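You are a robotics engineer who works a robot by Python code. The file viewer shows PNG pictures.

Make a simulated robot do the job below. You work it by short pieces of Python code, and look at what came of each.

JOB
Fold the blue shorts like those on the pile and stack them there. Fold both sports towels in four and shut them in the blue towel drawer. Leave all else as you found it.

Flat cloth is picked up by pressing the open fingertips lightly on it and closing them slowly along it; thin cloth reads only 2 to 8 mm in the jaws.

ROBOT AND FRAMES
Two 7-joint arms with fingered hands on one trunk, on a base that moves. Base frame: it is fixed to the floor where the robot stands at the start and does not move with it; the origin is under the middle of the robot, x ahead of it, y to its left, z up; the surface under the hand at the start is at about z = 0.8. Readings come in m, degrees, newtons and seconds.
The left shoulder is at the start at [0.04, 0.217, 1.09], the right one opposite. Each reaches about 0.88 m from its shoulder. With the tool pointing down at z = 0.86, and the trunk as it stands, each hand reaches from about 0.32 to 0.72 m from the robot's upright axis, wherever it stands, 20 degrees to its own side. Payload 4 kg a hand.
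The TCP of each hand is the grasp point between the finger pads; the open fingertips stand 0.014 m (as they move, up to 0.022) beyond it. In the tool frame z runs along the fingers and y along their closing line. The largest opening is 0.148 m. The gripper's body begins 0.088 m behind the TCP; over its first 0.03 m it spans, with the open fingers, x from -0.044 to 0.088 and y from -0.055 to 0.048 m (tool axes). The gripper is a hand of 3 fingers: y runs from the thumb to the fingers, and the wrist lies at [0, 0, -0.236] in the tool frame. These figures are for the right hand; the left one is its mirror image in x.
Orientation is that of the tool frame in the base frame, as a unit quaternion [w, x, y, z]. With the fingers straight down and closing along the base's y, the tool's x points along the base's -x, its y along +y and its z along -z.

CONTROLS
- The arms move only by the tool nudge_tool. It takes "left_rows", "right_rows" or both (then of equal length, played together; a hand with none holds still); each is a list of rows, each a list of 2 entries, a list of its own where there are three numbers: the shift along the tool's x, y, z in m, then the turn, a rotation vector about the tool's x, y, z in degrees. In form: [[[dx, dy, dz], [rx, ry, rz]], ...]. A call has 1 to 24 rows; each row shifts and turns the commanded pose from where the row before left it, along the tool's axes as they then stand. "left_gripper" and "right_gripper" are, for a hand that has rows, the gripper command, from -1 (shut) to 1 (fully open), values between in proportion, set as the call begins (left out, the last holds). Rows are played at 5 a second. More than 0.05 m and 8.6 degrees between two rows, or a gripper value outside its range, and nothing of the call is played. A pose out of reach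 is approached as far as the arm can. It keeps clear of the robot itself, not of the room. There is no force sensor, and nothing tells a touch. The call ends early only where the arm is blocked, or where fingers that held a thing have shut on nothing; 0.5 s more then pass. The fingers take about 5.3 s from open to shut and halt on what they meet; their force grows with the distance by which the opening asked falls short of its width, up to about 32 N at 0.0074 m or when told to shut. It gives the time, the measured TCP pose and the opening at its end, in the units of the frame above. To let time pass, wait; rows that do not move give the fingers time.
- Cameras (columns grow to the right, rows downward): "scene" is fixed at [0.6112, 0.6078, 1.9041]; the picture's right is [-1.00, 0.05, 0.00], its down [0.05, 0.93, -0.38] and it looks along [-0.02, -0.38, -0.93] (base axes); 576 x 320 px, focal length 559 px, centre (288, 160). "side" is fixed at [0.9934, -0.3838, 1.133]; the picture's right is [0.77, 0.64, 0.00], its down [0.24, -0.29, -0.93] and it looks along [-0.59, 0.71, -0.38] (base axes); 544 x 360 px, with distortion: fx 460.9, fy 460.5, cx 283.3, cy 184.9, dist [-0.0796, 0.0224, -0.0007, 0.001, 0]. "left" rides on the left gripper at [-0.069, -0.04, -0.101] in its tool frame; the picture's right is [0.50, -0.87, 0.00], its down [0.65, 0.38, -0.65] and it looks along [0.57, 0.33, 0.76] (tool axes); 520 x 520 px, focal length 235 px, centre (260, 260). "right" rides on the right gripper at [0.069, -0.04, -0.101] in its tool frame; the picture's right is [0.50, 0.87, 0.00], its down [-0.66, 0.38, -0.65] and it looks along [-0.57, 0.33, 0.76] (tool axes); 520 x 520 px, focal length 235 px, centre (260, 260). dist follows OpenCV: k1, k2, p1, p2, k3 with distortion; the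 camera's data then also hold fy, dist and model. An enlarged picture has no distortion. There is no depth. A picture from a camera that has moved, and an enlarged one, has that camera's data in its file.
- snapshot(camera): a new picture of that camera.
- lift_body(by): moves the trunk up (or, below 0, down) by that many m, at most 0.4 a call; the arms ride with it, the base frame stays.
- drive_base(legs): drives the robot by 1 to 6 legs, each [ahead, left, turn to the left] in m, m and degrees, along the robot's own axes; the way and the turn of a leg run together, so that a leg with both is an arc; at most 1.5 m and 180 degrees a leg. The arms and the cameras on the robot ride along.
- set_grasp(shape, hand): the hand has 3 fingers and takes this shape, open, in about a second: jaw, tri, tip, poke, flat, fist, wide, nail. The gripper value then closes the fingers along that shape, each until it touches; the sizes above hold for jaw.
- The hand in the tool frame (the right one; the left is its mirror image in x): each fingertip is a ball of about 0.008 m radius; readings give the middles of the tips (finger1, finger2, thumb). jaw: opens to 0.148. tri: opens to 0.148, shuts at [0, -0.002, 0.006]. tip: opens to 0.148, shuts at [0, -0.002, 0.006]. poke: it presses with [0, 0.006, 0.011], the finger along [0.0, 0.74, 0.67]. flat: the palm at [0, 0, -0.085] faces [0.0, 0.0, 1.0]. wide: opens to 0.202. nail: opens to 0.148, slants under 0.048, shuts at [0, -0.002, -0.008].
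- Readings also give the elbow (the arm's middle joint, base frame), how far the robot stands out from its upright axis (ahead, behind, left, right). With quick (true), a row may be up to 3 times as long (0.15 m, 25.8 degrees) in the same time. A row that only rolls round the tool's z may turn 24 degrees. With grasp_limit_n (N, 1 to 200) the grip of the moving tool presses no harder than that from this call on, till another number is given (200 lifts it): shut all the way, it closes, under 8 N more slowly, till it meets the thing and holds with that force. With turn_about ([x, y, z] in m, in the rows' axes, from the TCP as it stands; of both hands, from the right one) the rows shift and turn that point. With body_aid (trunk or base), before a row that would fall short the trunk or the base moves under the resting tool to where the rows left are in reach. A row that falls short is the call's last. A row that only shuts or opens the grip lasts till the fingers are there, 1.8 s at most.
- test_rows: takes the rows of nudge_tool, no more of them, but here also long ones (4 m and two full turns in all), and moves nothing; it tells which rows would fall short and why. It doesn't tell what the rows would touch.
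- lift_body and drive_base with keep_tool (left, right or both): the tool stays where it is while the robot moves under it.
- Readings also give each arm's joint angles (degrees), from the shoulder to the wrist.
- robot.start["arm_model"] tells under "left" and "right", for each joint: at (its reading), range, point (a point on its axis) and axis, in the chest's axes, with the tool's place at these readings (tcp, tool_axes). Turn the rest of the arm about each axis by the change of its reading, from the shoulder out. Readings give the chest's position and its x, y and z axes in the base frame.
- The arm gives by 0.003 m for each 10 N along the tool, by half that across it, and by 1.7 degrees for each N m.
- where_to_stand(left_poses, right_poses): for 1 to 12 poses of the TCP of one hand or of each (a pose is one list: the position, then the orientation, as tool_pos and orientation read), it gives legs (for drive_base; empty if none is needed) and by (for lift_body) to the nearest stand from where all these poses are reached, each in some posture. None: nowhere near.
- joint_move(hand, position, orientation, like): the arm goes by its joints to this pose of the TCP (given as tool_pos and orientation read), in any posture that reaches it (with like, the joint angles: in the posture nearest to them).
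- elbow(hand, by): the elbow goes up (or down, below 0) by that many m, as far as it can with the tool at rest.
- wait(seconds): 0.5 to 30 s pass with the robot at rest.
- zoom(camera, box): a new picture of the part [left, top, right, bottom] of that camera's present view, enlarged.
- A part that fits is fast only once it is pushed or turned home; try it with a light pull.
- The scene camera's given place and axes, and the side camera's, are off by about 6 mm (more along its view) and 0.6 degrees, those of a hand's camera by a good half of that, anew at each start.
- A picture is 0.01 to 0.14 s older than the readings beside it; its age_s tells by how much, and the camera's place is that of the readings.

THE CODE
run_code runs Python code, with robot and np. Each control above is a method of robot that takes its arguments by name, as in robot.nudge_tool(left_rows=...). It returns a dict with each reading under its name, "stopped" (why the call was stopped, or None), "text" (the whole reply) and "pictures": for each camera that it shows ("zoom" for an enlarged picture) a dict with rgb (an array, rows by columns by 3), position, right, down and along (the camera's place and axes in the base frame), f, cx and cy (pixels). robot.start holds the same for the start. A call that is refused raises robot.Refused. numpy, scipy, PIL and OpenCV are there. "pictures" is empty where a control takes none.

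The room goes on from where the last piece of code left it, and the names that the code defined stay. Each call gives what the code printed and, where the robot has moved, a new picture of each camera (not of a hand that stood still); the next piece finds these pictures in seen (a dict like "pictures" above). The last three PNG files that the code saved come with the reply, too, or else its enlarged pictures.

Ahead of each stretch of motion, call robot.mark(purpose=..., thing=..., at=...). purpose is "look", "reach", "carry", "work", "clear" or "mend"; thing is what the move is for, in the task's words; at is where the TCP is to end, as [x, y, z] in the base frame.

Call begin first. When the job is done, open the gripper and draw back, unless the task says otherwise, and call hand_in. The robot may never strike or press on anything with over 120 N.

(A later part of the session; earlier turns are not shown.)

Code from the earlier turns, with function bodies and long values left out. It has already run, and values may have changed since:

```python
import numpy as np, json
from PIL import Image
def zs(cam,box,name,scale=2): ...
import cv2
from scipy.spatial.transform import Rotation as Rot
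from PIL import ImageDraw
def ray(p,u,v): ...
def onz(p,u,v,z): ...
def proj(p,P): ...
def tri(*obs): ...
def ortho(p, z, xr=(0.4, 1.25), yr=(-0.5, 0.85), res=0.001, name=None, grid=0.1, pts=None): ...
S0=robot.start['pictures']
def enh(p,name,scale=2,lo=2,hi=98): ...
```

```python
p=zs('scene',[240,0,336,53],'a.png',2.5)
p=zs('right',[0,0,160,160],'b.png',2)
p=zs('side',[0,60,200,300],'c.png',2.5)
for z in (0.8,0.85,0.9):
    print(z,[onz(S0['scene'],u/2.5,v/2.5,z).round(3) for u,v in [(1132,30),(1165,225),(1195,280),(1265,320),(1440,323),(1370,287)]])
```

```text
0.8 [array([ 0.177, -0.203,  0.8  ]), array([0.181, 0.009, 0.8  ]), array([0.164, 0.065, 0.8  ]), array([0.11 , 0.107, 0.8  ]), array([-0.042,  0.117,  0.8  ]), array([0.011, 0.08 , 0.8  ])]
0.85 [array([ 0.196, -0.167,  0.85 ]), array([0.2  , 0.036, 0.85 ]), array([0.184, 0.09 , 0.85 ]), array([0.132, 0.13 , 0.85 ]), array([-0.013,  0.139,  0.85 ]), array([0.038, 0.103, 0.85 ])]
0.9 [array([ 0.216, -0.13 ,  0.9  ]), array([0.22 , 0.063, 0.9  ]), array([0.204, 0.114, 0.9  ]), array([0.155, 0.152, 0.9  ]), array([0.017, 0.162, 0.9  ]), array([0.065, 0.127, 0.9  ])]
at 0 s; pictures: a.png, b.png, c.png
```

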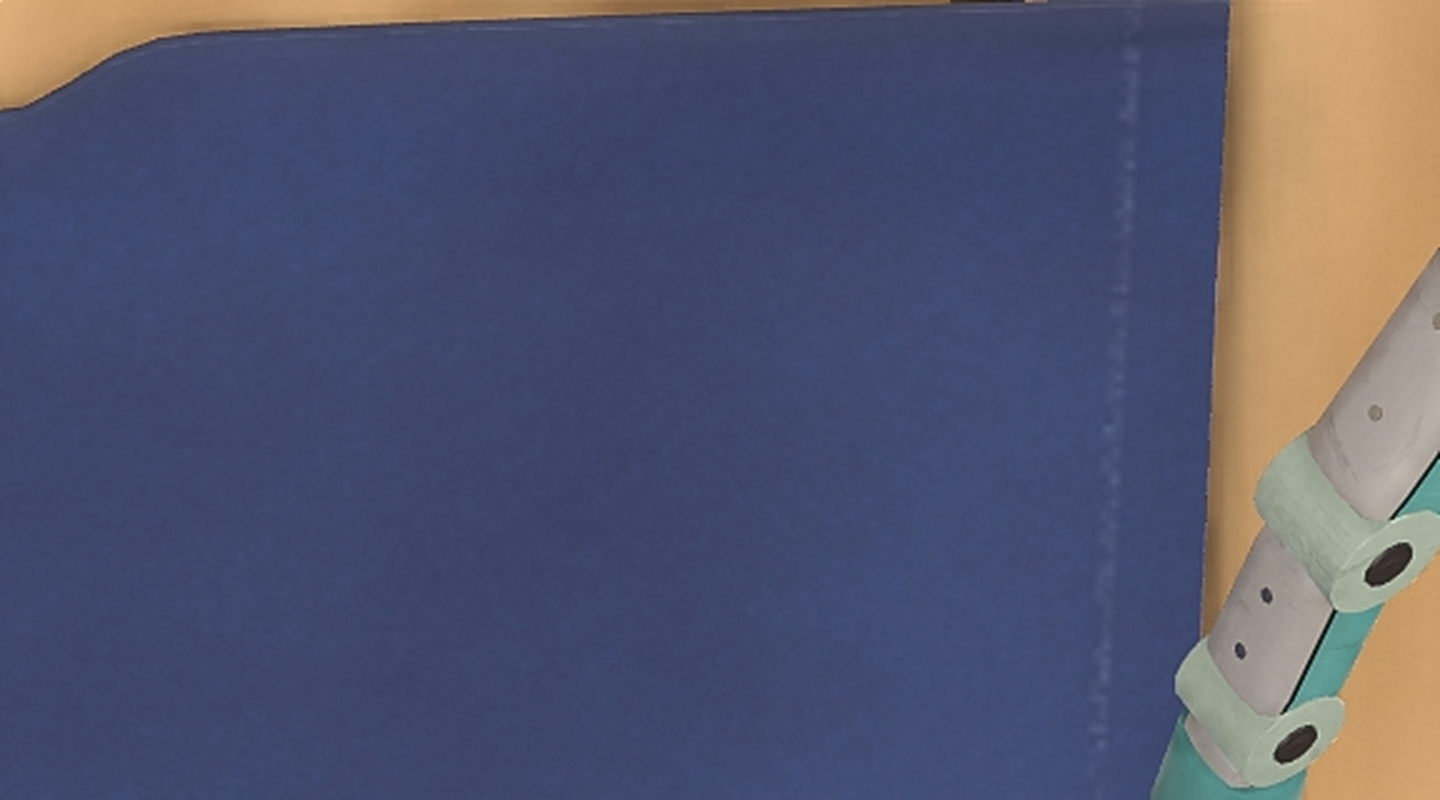

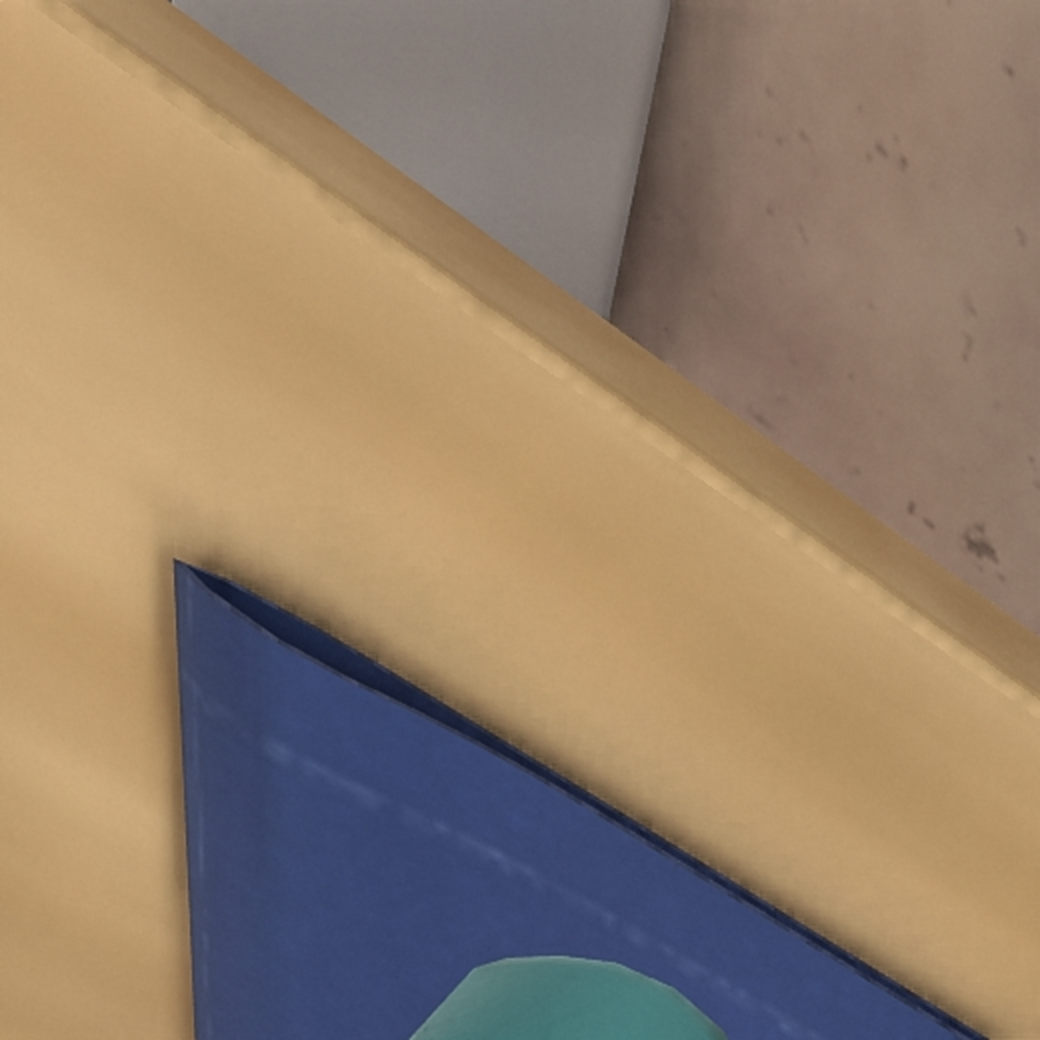

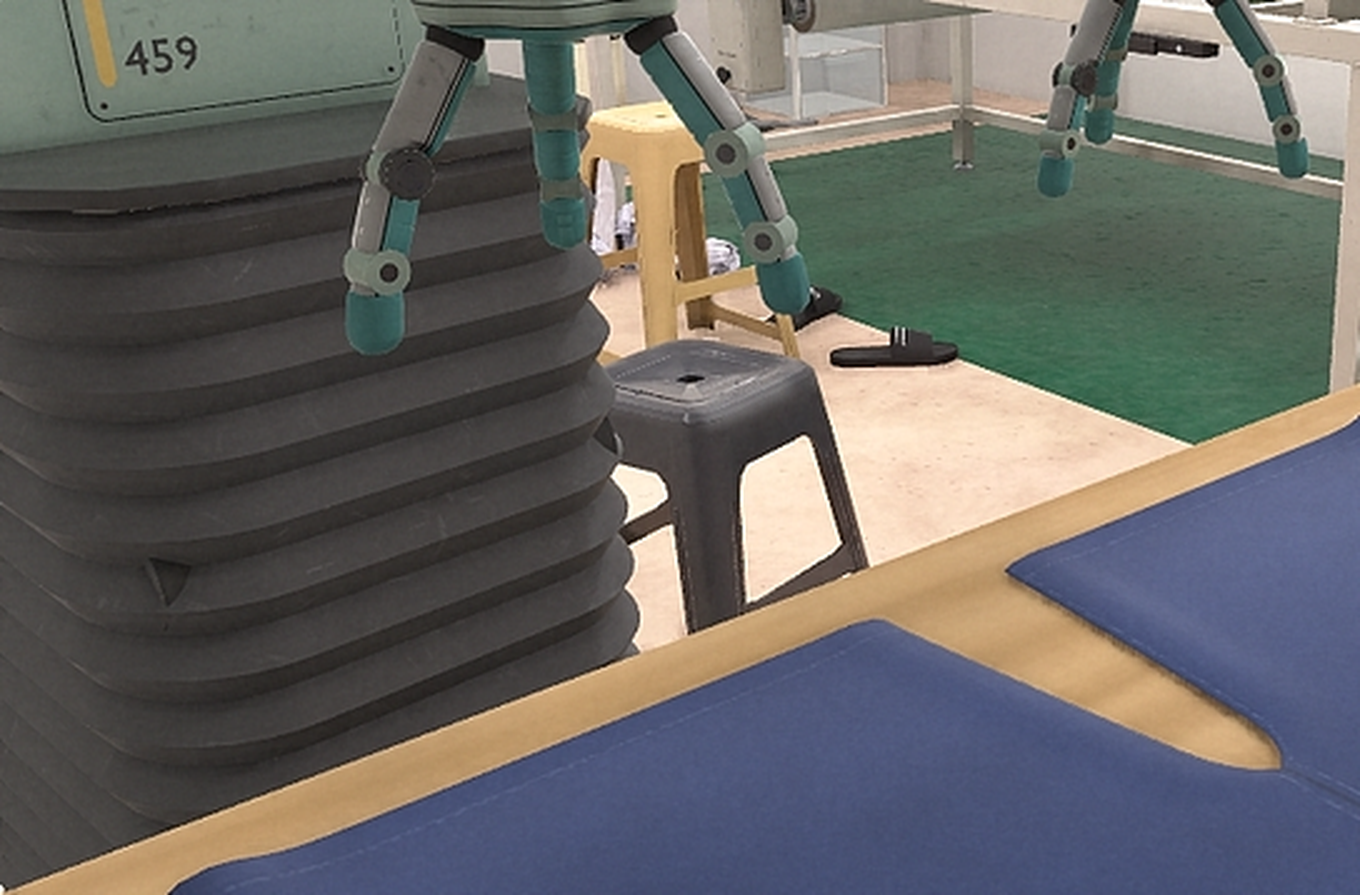

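```python
AM=robot.start['arm_model']
from scipy.optimize import least_squares
def rodr(a,t):
    K=np.array([[0,-a[2],a[1]],[a[2],0,-a[0]],[-a[1],a[0],0]])
    return np.eye(3)+np.sin(t)*K+(1-np.cos(t))*K@K
_AM={h:dict(at=np.array(AM[h]['at']),P=np.array(AM[h]['point']),A=np.array([np.array(a)/np.linalg.norm(a) for a in AM[h]['axis']]),
    tcp=np.array(AM[h]['tcp']),T=np.array(AM[h]['tool_axes']).T,rng=np.array(AM[h]['range'])) for h in('left','right')}
def fk(h,q):
    m=_AM[h];R=np.eye(3);t=np.zeros(3);pts=[];axs=[]
    for i in range(7):
        p=R@m['P'][i]+t;a=R@m['A'][i];pts.append(p);axs.append(a)
        Ri=rodr(a,np.radians(q[i]-m['at'][i]));R=Ri@R;t=Ri@(t-p)+p
    return R@m['tcp']+t,R@m['T'],np.array(pts),np.array(axs)
def Rz(d): return Rot.from_euler('z',d,degrees=True).as_matrix()
def ik(h,p,R,q0,iters=60,w=0.0):
    m=_AM[h];q=np.array(q0,float)
    for k in range(iters):
        pp,RR,pts,axs=fk(h,q)
        e=np.r_[p-pp,0.25*Rot.from_matrix(R@RR.T).as_rotvec()]
        if np.linalg.norm(e)<3e-4: break
        J=np.vstack([np.cross(axs,pp-pts).T,0.25*axs.T])
        dq=J.T@np.linalg.solve(J@J.T+1e-3*np.eye(6),e)
        dq*=min(1,0.35/np.abs(dq).max())
        q=np.clip(q+np.degrees(dq),m['rng'][:,0]+3,m['rng'][:,1]-3)
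    return q,np.linalg.norm(e)
def toolR(roll,tilt=0,az=0):
    # roll: about the vertical from the standard down pose; then fingers lean by tilt toward azimuth az
    R0=Rz(roll)@np.diag([-1.,1,-1])
    ax=np.array([np.sin(np.radians(az)),-np.cos(np.radians(az)),0])
    return rodr(ax,np.radians(tilt))@R0
def q2R(q): return Rot.from_quat([q[1],q[2],q[3],q[0]]).as_matrix()
def R2q(R):
    x,y,z,w=Rot.from_matrix(R).as_quat();return [w,x,y,z]
print(toolR(0,30,0)[:,2])
for h in('left','right'):
    p,R,pts,axs=fk(h,robot.start[h+'_joint angles']);print(p,R.round(2),pts.round(3))
    print(np.linalg.norm(pts[3]-pts[1]),np.linalg.norm(pts[5]-pts[3]))
# pile measures from scene
for z in (0.81,0.83,0.85):
    print(z,[onz(S0['scene'],u/3,v/3,z).round(3) for u,v in [(452,822),(432,958),(148,787),(125,905),(12,922),(188,755),(178,762)]])
print(tri((S0['scene'],452/3,822/3),(S0['right'],250+497*150/1040,350+305*150/1040)))
print(tri((S0['scene'],148/3,787/3),(S0['right'],250+168*150/1040,350+440*150/1040)))
```

```text
[ 0.5        0.        -0.8660254]
[ 0.39975965  0.36542034 -0.1488653 ] [[-1.   -0.    0.01]
 [-0.    1.    0.  ]
 [-0.01  0.   -1.  ]] [[ 0.035  0.145  0.001]
 [ 0.035  0.215  0.001]
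 [ 0.077  0.316 -0.002]
 [ 0.2    0.542 -0.001]
 [ 0.278  0.5    0.03 ]
 [ 0.398  0.365  0.087]
 [ 0.398  0.365  0.032]]
0.36645220799941397 0.27931641563161763
[ 0.44295496 -0.04376291 -0.12497043] [[-1.   -0.    0.01]
 [-0.    1.    0.  ]
 [-0.01  0.   -1.  ]] [[ 0.035 -0.148  0.001]
 [ 0.035 -0.218  0.001]
 [ 0.131 -0.255  0.04 ]
 [ 0.365 -0.313  0.13 ]
 [ 0.408 -0.23   0.131]
 [ 0.441 -0.045  0.111]
 [ 0.441 -0.044  0.056]]
0.36643015857361183 0.2793944374936311
0.81 [array([0.869, 0.389, 0.81 ]), array([0.878, 0.474, 0.81 ]), array([1.069, 0.356, 0.81 ]), array([1.075, 0.432, 0.81 ]), array([1.145, 0.439, 0.81 ]), array([1.045, 0.336, 0.81 ]), array([1.051, 0.341, 0.81 ])]
0.83 [array([0.864, 0.393, 0.83 ]), array([0.873, 0.477, 0.83 ]), array([1.06 , 0.361, 0.83 ]), array([1.066, 0.435, 0.83 ]), array([1.136, 0.442, 0.83 ]), array([1.037, 0.341, 0.83 ]), array([1.043, 0.346, 0.83 ])]
0.85 [array([0.859, 0.397, 0.85 ]), array([0.868, 0.479, 0.85 ]), array([1.052, 0.366, 0.85 ]), array([1.058, 0.438, 0.85 ]), array([1.126, 0.445, 0.85 ]), array([1.029, 0.346, 0.85 ]), array([1.035, 0.35 , 0.85 ])]
(array([0.86869595, 0.38918944, 0.82662668]), [0.004965282372436999, 0.004965282372437203])
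(array([1.06092146, 0.36061609, 0.82863374]), [7.901802392340205e-05, 7.901802392313883e-05])
at 0 s; pictures: none, as the robot has not moved
```

```python
from scipy.spatial.transform import Slerp
ST=dict(robot.start)
def pose(h): return np.array(ST[h+'_tool_pos'],float),q2R(ST[h+'_orientation'])
def rows_from(p0,R0,poses):
    rows=[]
    for p,R in poses:
        p=np.array(p,float)
        rows.append([(R0.T@(p-p0)).round(5).tolist(),Rot.from_matrix(R0.T@R).as_rotvec(degrees=True).round(3).tolist()])
        p0,R0=p,R
    return rows
def to_now(stand,p,R,lift=0):
    # pose as it would be relative to the robot if the robot stood at stand
    bx,by,bh=ST['robot x, y, heading']
    M=Rz(bh-stand[2]);v=np.array(p,float)-[stand[0],stand[1],lift]
    return M@v+[bx,by,0],M@R
def test(L=None,R=None,stand=None,lift=0,show=True):
    kw={}
    for h,ps in(('left',L),('right',R)):
        if ps:
            if stand is not None: ps=[to_now(stand,p,r,lift) for p,r in ps]
            kw[h+'_rows']=rows_from(*pose(h),ps)
    r=robot.test_rows(**kw)
    if show: print(r['text'])
    return r
stand=(0.21,0.02,-18)
r=test(L=[((0.7,0.4,1.0),toolR(-18)),((0.995,0.185,0.9),toolR(-30,15,0)),((0.995,0.185,0.82),toolR(-30,15,0))],stand=stand)
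print(r.keys())
for roll in (-150,-90,30,90):
    print('L',roll);test(L=[((0.7,0.4,1.0),toolR(roll/2)),((0.995,0.185,0.9),toolR(roll,15,0)),((0.995,0.185,0.82),toolR(roll,15,0)),((0.98,0.02,1.0),toolR(roll,20,0)),((0.96,-0.16,0.83),toolR(roll,28,-20))],stand=stand)
```

```text
every row is in reach
left fingertips at the last pose, as now bent (base frame): [[0.772, 0.425, 0.837], [0.637, 0.456, 0.805], [0.681, 0.321, 0.805]]
dict_keys(['stopped', 'text', 'every row is in reach', 'left fingertips at the last pose, as now bent (base frame)', 'pictures'])
L -150
left hand would fall short: row 1, 2, 3, 4, 5 (row 1: joint 3, 7 at its end (1 is at the shoulder); short by 0.006 m and 2.0 degrees; another posture of the arm reaches the last pose; with body_aid the robot looks for a place from which the rows are in reach)
left fingertips at the last pose, as now bent (base frame): [[0.756, -0.019, 0.819], [0.84, 0.087, 0.862], [0.718, 0.116, 0.797]]
L -90
left hand would fall short: row 2, 3 (row 2: joint 7 at its end (1 is at the shoulder); short by 0.016 m and 2.0 degrees; another posture of the arm reaches the last pose; with body_aid the robot looks for a place from which the rows are in reach)
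left fingertips at the last pose, as now bent (base frame): [[0.825, 0.006, 0.856], [0.787, 0.141, 0.833], [0.702, 0.036, 0.79]]
L 30
every row is in reach
left fingertips at the last pose, as now bent (base frame): [[0.787, 0.141, 0.833], [0.702, 0.036, 0.79], [0.825, 0.006, 0.856]]
L 90
every row is in reach
left fingertips at the last pose, as now bent (base frame): [[0.718, 0.116, 0.797], [0.756, -0.019, 0.819], [0.84, 0.087, 0.862]]
at 0 s; pictures: scene, side
```

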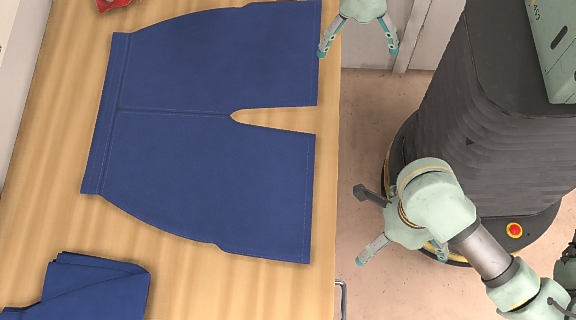

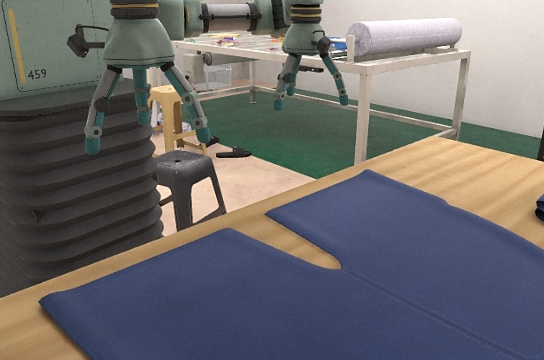

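```python
def upd(r,show=True):
    ST.update({k:v for k,v in r.items() if k not in('pictures','text')})
    if show:
        print('stopped',r.get('stopped'),'t',r.get('t'),'base',r.get('robot x, y, heading'),'chest z',r.get('chest position',[0,0,0])[2])
        for h in('left','right'):
            if h+'_tool_pos' in r: print(' ',h,r[h+'_tool_pos'],'z',q2R(r[h+'_orientation'])[:,2].round(2),'w',r[h+'_width'],'q',r[h+'_joint angles'],'elb',r[h+'_elbow'])
    return r
def leg_to(x,y,hd):
    bx,by,bh=ST['robot x, y, heading'];t=hd-bh
    v=Rz(-(bh+t/2))@np.array([x-bx,y-by,0]);s=np.sinc(np.radians(t)/2/np.pi)
    return [float(v[0]/s),float(v[1]/s),float(t)]
robot.mark(purpose='reach',thing='blue shorts',at=[0.66,0.01,0.96])
r=upd(robot.drive_base(legs=[leg_to(0.222,0.10,-6)]))
print(r['text'])
```

```text
stopped None t 2.7 base [0.2215, 0.1005, -5.8] chest z 1.089
  left [0.6644, 0.4245, 0.9356] z [-0. -0. -1.] w 0.148 q [84.9, 67.7, -66.7, 115.3, -135.5, 137.0, -93.5] elb [0.48, 0.62, 1.087]
  right [0.6661, 0.0129, 0.9597] z [ 0.  0. -1.] w 0.148 q [112.0, 19.6, -99.7, 102.5, -101.5, 100.8, 138.9] elb [0.559, -0.247, 1.218]
t: 2.7
left_tool_pos: [0.6644, 0.4245, 0.9356]
left_orientation: [0.0, 0.049, 0.999, -0.002]
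left_width: 0.148
left_shape: jaw
left_fingertips: [[-0.0708, 0.0414, 0.0055], [0.0705, 0.0407, 0.0061], [-0.0002, -0.0821, 0.0058]]
left_joint angles: [84.9, 67.7, -66.7, 115.3, -135.5, 137.0, -93.5]
left_elbow: [0.48, 0.62, 1.087]
right_tool_pos: [0.6661, 0.0129, 0.9597]
right_orientation: [0.0, 0.05, 0.999, 0.0]
right_width: 0.148
right_shape: jaw
right_fingertips: [[0.0698, 0.0413, 0.0061], [-0.0709, 0.0408, 0.0066], [0.0007, -0.0821, 0.0055]]
right_joint angles: [112.0, 19.6, -99.7, 102.5, -101.5, 100.8, 138.9]
right_elbow: [0.559, -0.247, 1.218]
trunk travel left (down, up): [-0.26, 0.246]
robot x, y, heading: [0.2215, 0.1005, -5.8]
stands out: [0.53, 0.28, 0.62, 0.37]
chest position: [0.2266, 0.1002, 1.089]
chest axes: [[0.9949, -0.1007, -0.0038], [0.1007, 0.9949, -0.0013], [0.0039, 0.0009, 1.0]]
at 3 s; pictures: scene, right, left, side
```

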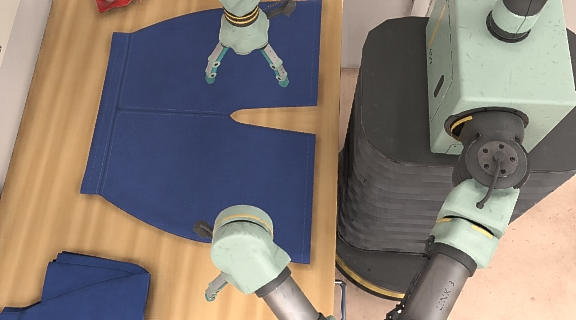

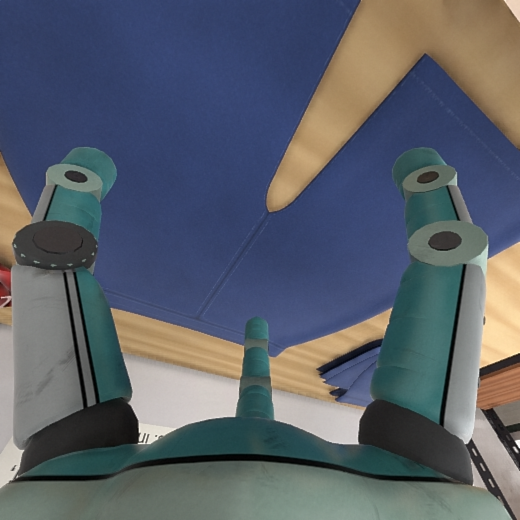

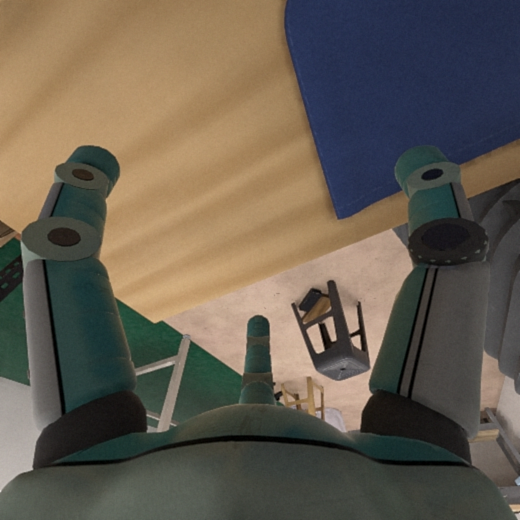

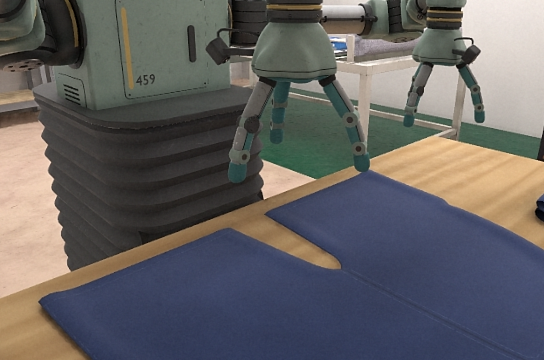

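```python
S1=dict(seen)
def crop(p,box,name,scale=6):
    im=Image.fromarray(p['rgb']).crop(box);im=im.resize((im.width*scale,im.height*scale),Image.BICUBIC);im.save(name);return im
def mosaic(items,name,half=16,scale=10):
    W=2*half*scale;M=Image.new('RGB',(W*min(4,len(items)),W*((len(items)+3)//4)))
    for i,(p,u,v) in enumerate(items):
        u0,v0=int(round(u))-half,int(round(v))-half
        im=Image.fromarray(p['rgb']).crop((u0,v0,u0+2*half,v0+2*half)).resize((W,W),Image.BICUBIC)
        d=ImageDraw.Draw(im);x,y=(u-u0)*scale,(v-v0)*scale
        d.line([(x-8,y),(x+8,y)],fill=(255,0,0));d.line([(x,y-8),(x,y+8)],fill=(255,0,0));d.text((2,2),'%d: %.1f,%.1f'%(i,u,v),fill=(255,255,0))
        M.paste(im,((i%4)*W,(i//4)*W))
    M.save(name)
mosaic([(S0['right'],227,316.5),(S1['right'],269,212),(S0['right'],317,263),(S1['right'],425.5,54),(S1['left'],339,219),(S0['scene'],230,115.5),(S0['scene'],315.6,134.3),(S0['scene'],310,264),(S0['side'],341,269),(S0['side'],264,213),(S0['scene'],81,193),(S0['scene'],113.5,32.5)],'a.png')
p=zs('right',[0,380,200,520],'b.png',2)
p=zs('right',[400,260,520,520],'c.png',2)
```

```text
at 3 s; pictures: a.png, b.png, c.png
```

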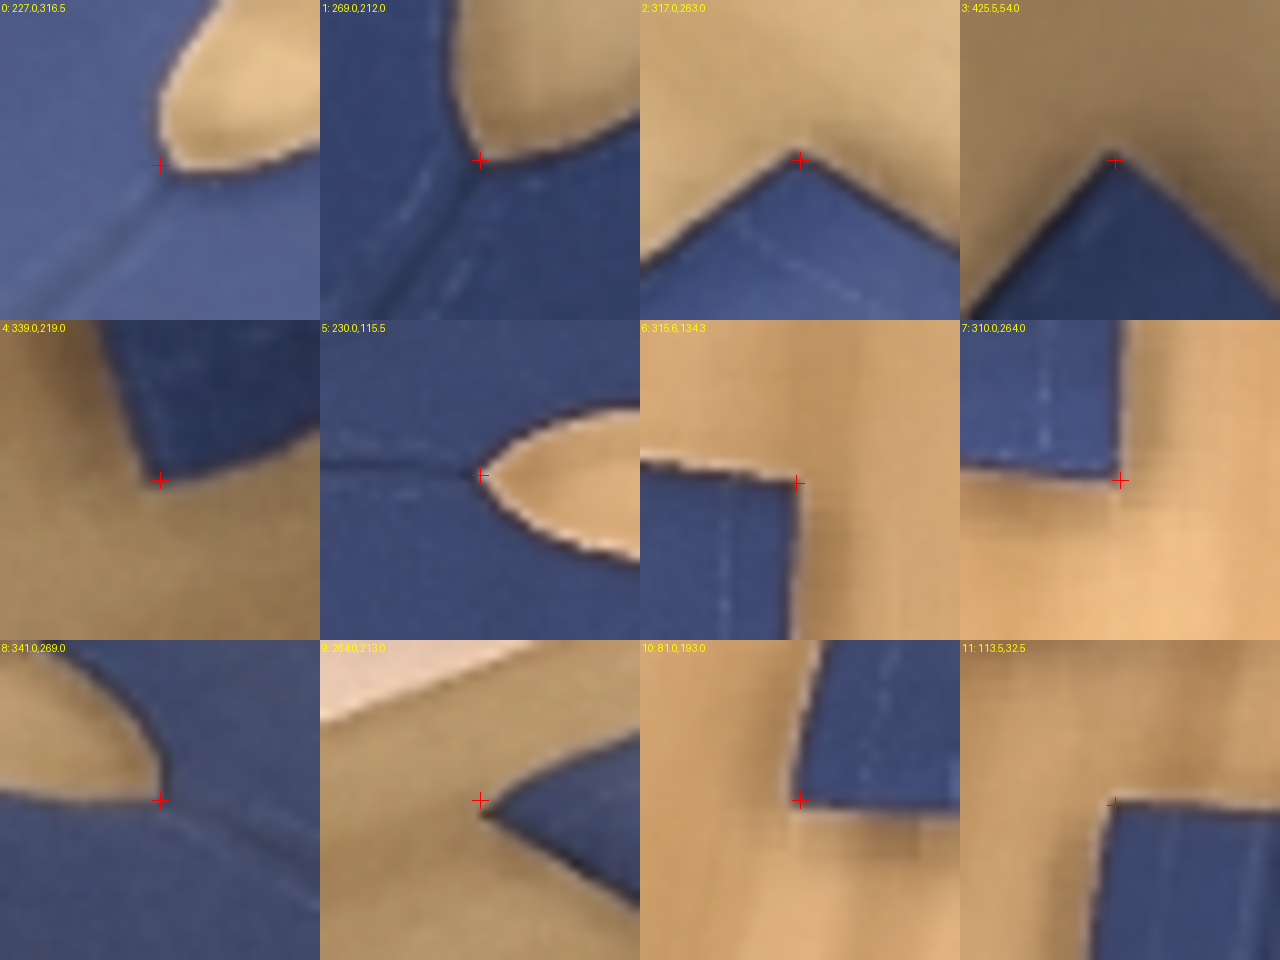

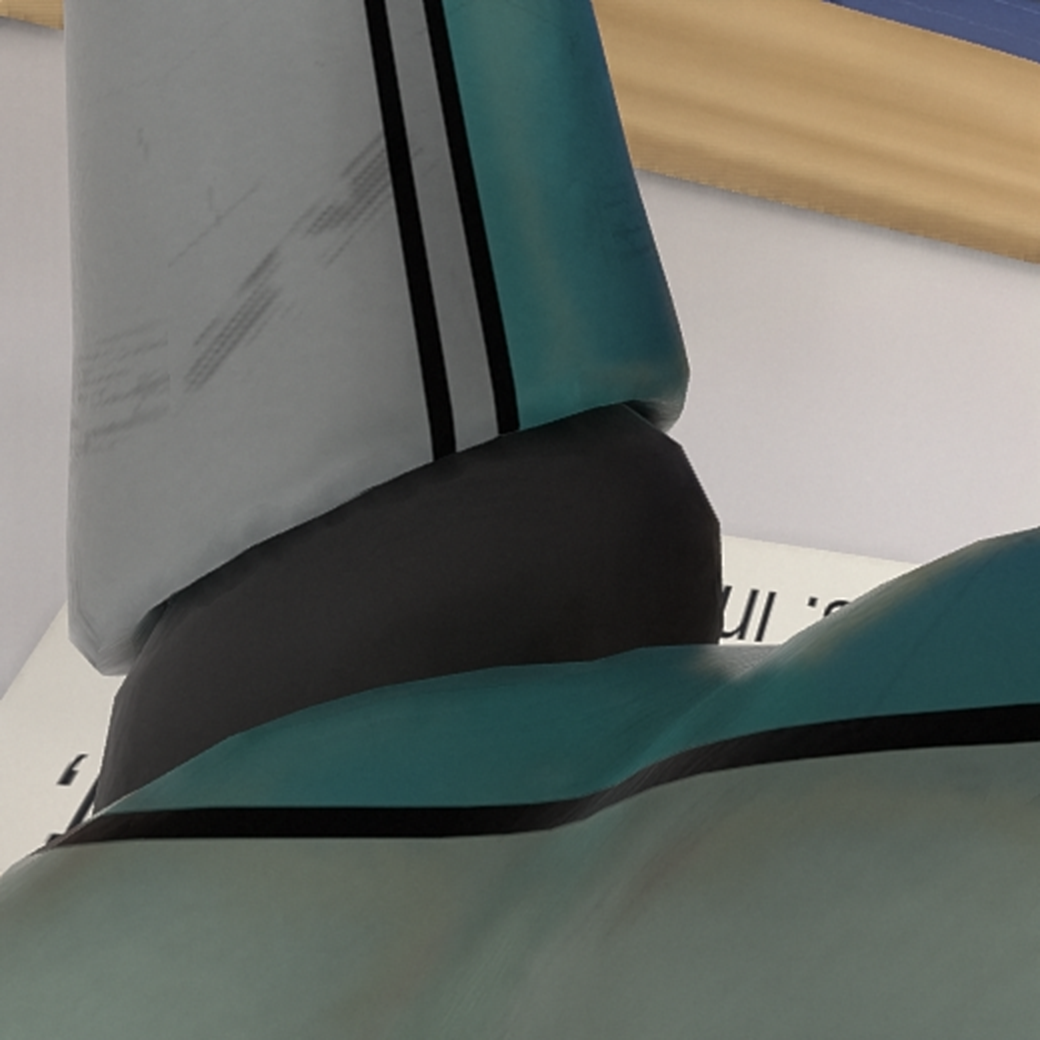

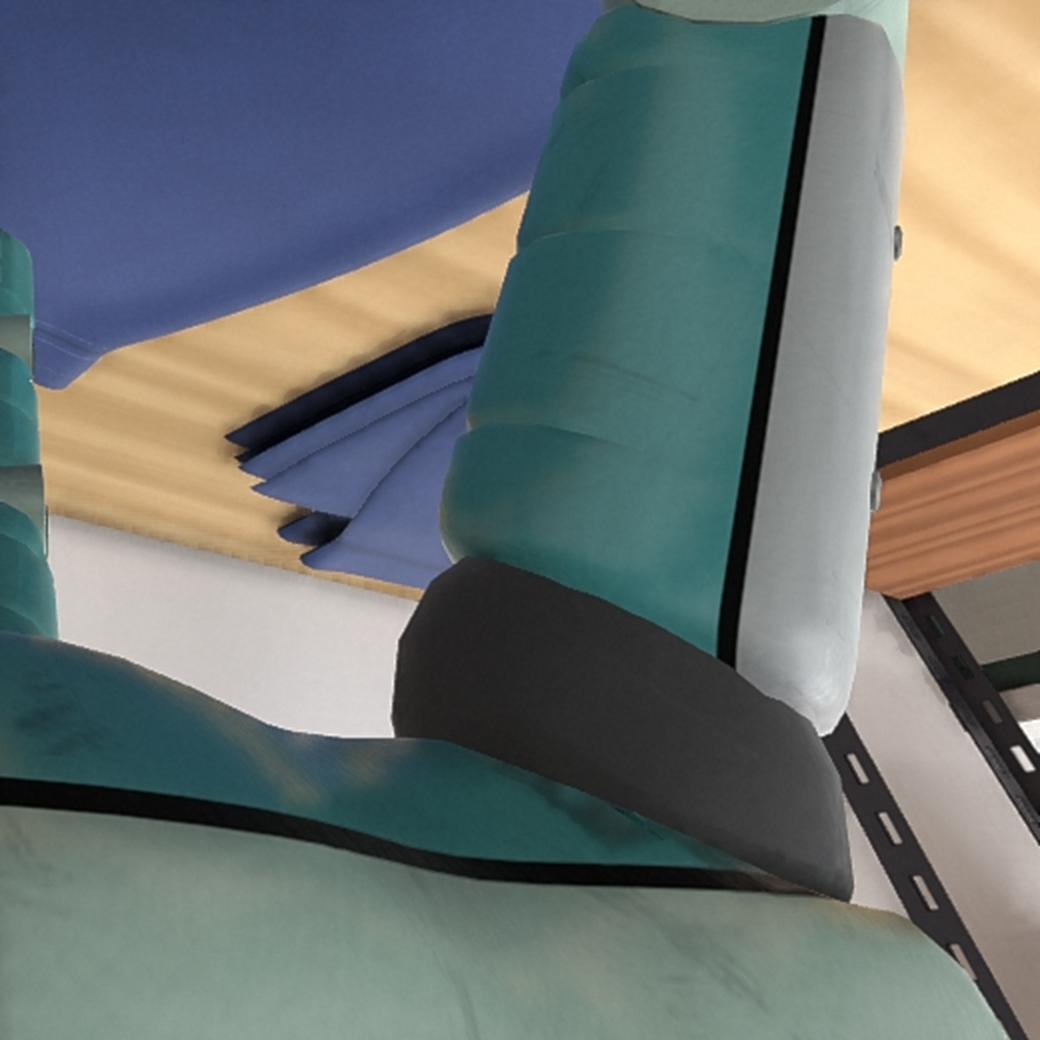

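```python
print(tri((S0['right'],228,317),(S1['right'],269,212)))
print(tri((S0['right'],316.8,262),(S1['right'],425.2,53)))
from scipy.interpolate import PchipInterpolator
from scipy.spatial.transform import RotationSpline
CMD={h:pose(h) for h in('left','right')}
def sync(h=None):
    for k in([h] if h else('left','right')): CMD[k]=pose(k)
def curve(p0,R0,ways,v,w):
    P=[np.array(p0,float)]+[np.array(p,float) for p,_ in ways];Rs=[R0]+[r for _,r in ways]
    d=[max(np.linalg.norm(P[i+1]-P[i])/v,np.degrees(Rot.from_matrix(Rs[i].T@Rs[i+1]).magnitude())/w,1e-3) for i in range(len(ways))]
    return P,Rs,np.array(d)
def plan(L=None,R=None,v=0.04,w=7.0,n=None,ease=True,locked=False):
    cs={h:curve(*CMD[h],ws,v,w) for h,ws in(('left',L),('right',R)) if ws}
    if locked:
        d=np.max([c[2] for c in cs.values()],0);cs={h:(c[0],c[1],d) for h,c in cs.items()}
    N=n or int(np.ceil(max(c[2].sum() for c in cs.values())+(1 if ease else 0)))
    while True:
        out={};ok=True
        wt=np.ones(N)
        if ease and N>=4: wt[0]=wt[-1]=0.5
        s=np.cumsum(wt)/wt.sum()
        for h,(P,Rs,d) in cs.items():
            t=np.r_[0,np.cumsum(d)]/d.sum();t[-1]=1
            s=np.clip(s,0,1)
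            ps=PchipInterpolator(t,np.array(P))(s) if len(P)>2 else P[0]+np.outer(s,P[1]-P[0])
            rs=Slerp(t,Rot.from_matrix(np.array(Rs)))(s).as_matrix()
            out[h]=list(zip(ps,rs))
            rows=rows_from(*CMD[h],out[h])
            if max(np.linalg.norm(a) for a,b in rows)>0.0495 or max(np.linalg.norm(b) for a,b in rows)>8.5: ok=False
        if ok: return out
        N+=1
def play(out,lg=None,rg=None,show=True,**kw):
    N=len(next(iter(out.values())));k=int(np.ceil(N/24));sz=int(np.ceil(N/k))
    for i in range(0,N,sz):
        a=dict(kw)
        for h,ps in out.items():
            a[h+'_rows']=rows_from(*CMD[h],ps[i:i+sz])
            g=lg if h=='left' else rg
            if g is not None: a[h+'_gripper']=float(g)
        r=robot.nudge_tool(**a);upd(r,False)
        for h,ps in out.items(): CMD[h]=ps[i:i+sz][-1]
        if r['stopped']:
            print('STOPPED',r['stopped']);sync();break
    if show:
        upd(r)
        for h in out:
            p,Rm=pose(h);print('  err',h,((p-CMD[h][0])*1000).round(1),'deg %.1f'%np.degrees(Rot.from_matrix(Rm.T@CMD[h][1]).magnitude()),'tips',tips(h).round(4).tolist())
    return r
def tips(h):
    p,Rm=pose(h);return p+np.array(ST[h+'_fingertips'])@Rm.T
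def check(out):
    N=len(next(iter(out.values())));idx=np.unique(np.linspace(0,N-1,min(N,24)).round().astype(int))
    r=robot.test_rows(**{h+'_rows':rows_from(*CMD[h],[ps[i] for i in idx]) for h,ps in out.items()})
    t=r['text'].split('\n')[0];ok=t.startswith('every row')
    if not ok: print(r['text'])
    return ok
def move(L=None,R=None,lg=None,rg=None,v=0.04,w=7.0,n=None,ease=True,locked=False,show=True,force=False,**kw):
    out=plan(L,R,v,w,n,ease,locked)
    if not check(out) and not force: raise RuntimeError('not reachable')
    return play(out,lg,rg,show,**kw)
def gv(w): return 2*w/0.148-1
test(L=[((0.70,0.48,1.0),toolR(84)),((0.76,0.52,1.04),toolR(174,30,-10)),((0.99,0.185,0.9),toolR(174,24,-10)),((0.99,0.185,0.82),toolR(174,24,-10))])
robot.mark(purpose='reach',thing='blue shorts',at=[0.76,0.52,1.04])
r=move(L=[((0.70,0.48,1.0),toolR(104))],w=8.3)
V1=robot.snapshot(camera='left')['pictures']['left']
Image.fromarray(V1['rgb']).rotate(180).resize((1040,1040),Image.LANCZOS).save('a.png')
r=move(L=[((0.76,0.52,1.04),toolR(174,30,-10))],w=8.3)
V2=robot.snapshot(camera='left')['pictures']['left']
Image.fromarray(V2['rgb']).rotate(180).resize((1040,1040),Image.LANCZOS).save('b.png')
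```

```text
(array([0.71943098, 0.04807583, 0.80654074]), [0.0007759956400330472, 0.0007759956400330094])
(array([0.53592028, 0.10288796, 0.8047037 ]), [0.000357826819179514, 0.00035782681917969445])
every row is in reach
left fingertips at the last pose, as now bent (base frame): [[0.923, 0.15, 0.788], [1.052, 0.137, 0.846], [1.001, 0.266, 0.814]]
stopped None t 6.2 base [0.2214, 0.1005, -5.8] chest z 1.0884
  left [0.7003, 0.4803, 1.0] z [ 0.  0. -1.] w 0.148 q [104.8, 67.6, -81.7, 99.0, -137.1, 143.1, -3.2] elb [0.476, 0.619, 1.136]
  right [0.6666, 0.013, 0.9595] z [ 0.  0. -1.] w 0.148 q [112.1, 19.5, -99.7, 102.4, -101.4, 100.8, 138.8] elb [0.559, -0.247, 1.218]
  err left [0.3 0.3 0. ] deg 0.2 tips [[0.643, 0.539, 0.9944], [0.6778, 0.4021, 0.9938], [0.7799, 0.5003, 0.9944]]
stopped None t 9.6 base [0.2214, 0.1005, -5.8] chest z 1.0893
  left [0.7591, 0.5193, 1.0408] z [ 0.49 -0.09 -0.87] w 0.148 q [85.4, 76.3, -53.1, 103.3, -132.9, 115.2, 76.4] elb [0.429, 0.647, 1.099]
  right [0.6666, 0.013, 0.9595] z [ 0.  0. -1.] w 0.148 q [112.0, 19.6, -99.8, 102.5, -101.5, 100.7, 138.8] elb [0.559, -0.248, 1.218]
  err left [-0.9 -0.7  0.8] deg 0.4 tips [[0.6958, 0.4833, 1.0027], [0.8185, 0.4728, 1.072], [0.7711, 0.6003, 1.0324]]
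at 10 s; pictures: scene, left, side, a.png, b.png
```

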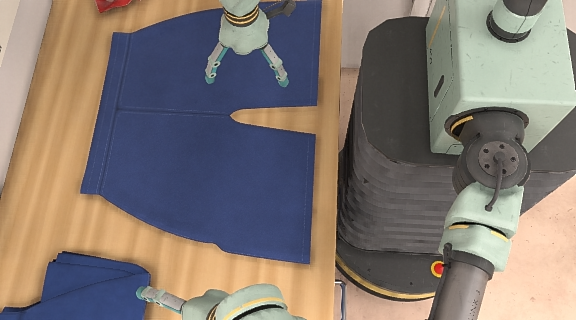

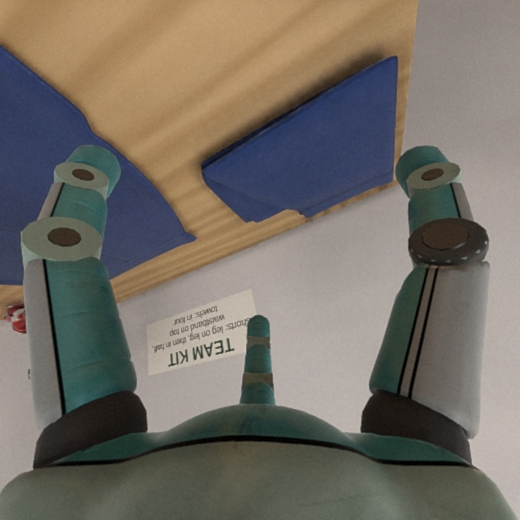

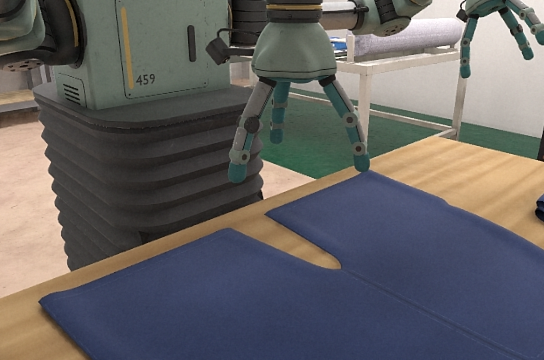

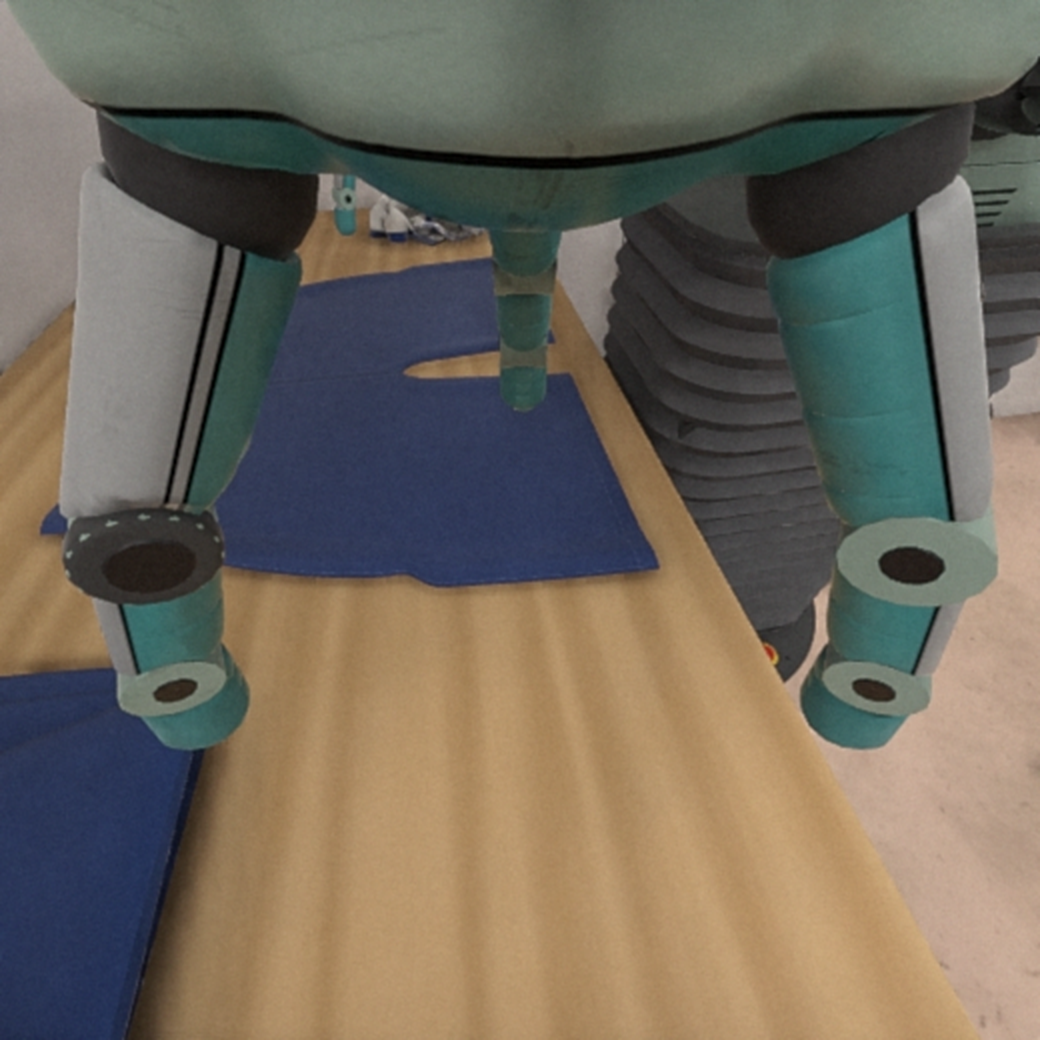

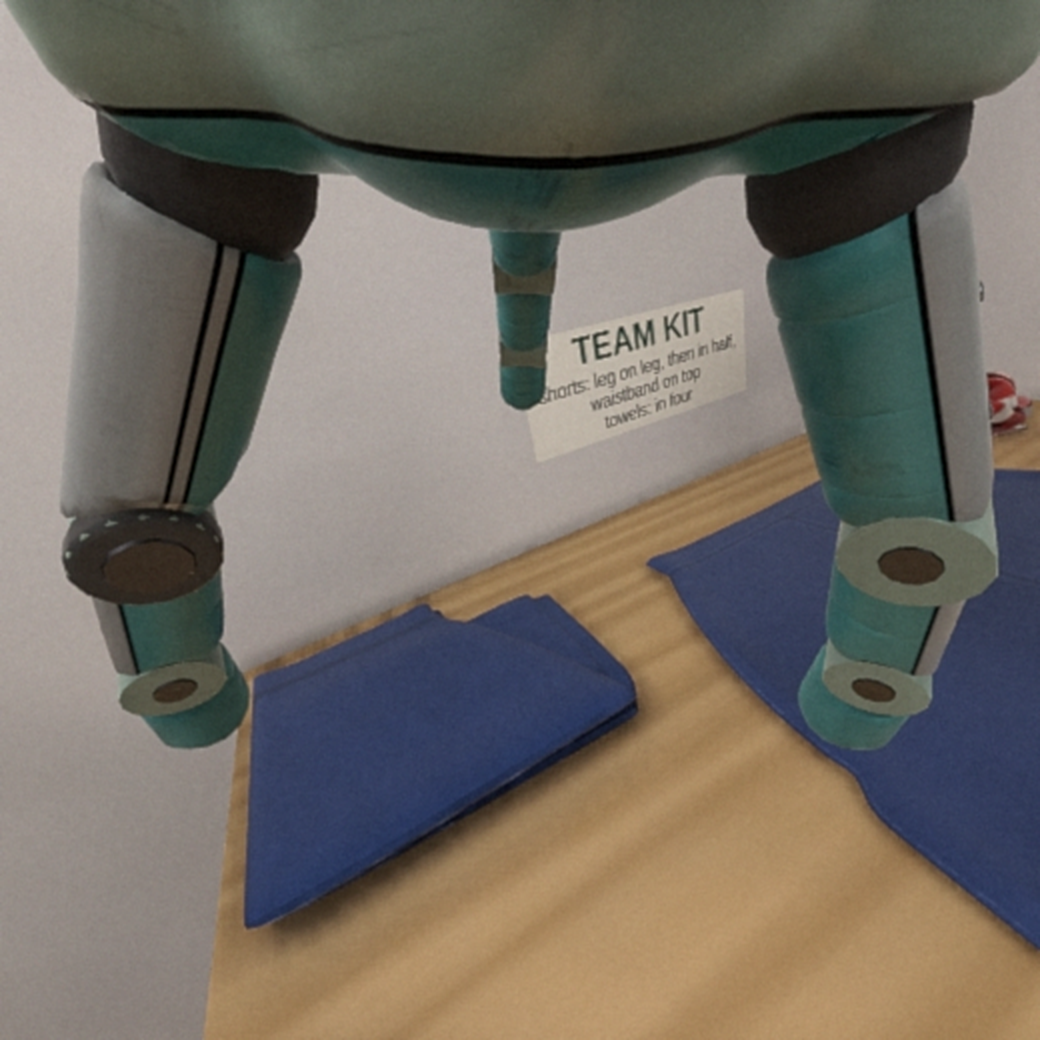

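```python
Image.fromarray(V1['rgb']).rotate(180).crop((150,80,290,150)).resize((1400,700),Image.LANCZOS).save('a.png')
for u,v in [(370,238),(485,238),(320,212),(370,200)]:
    print(onz(V1,520-u/2,520-v/2,0.8))
print(tri((V1,520-660/2,520-568/2),(S1['left'],338,219.5)))
ortho(V2,0.828,xr=(0.75,1.3),yr=(0.1,0.85),res=0.0006,name='b.png',grid=0.05)
p=zs('left',[0,250,100,400],'c.png',2)
```

```text
[ 0.72218871 -0.39920563  0.8       ]
[ 0.52758303 -0.3412147   0.8       ]
[ 0.80562607 -0.57037506  0.8       ]
[ 0.7055689  -0.61940688  0.8       ]
(array([0.56304903, 0.38780732, 0.80452278]), [0.0006094386452109701, 0.0006094386452110516])
at 10 s; pictures: a.png, b.png, c.png
```

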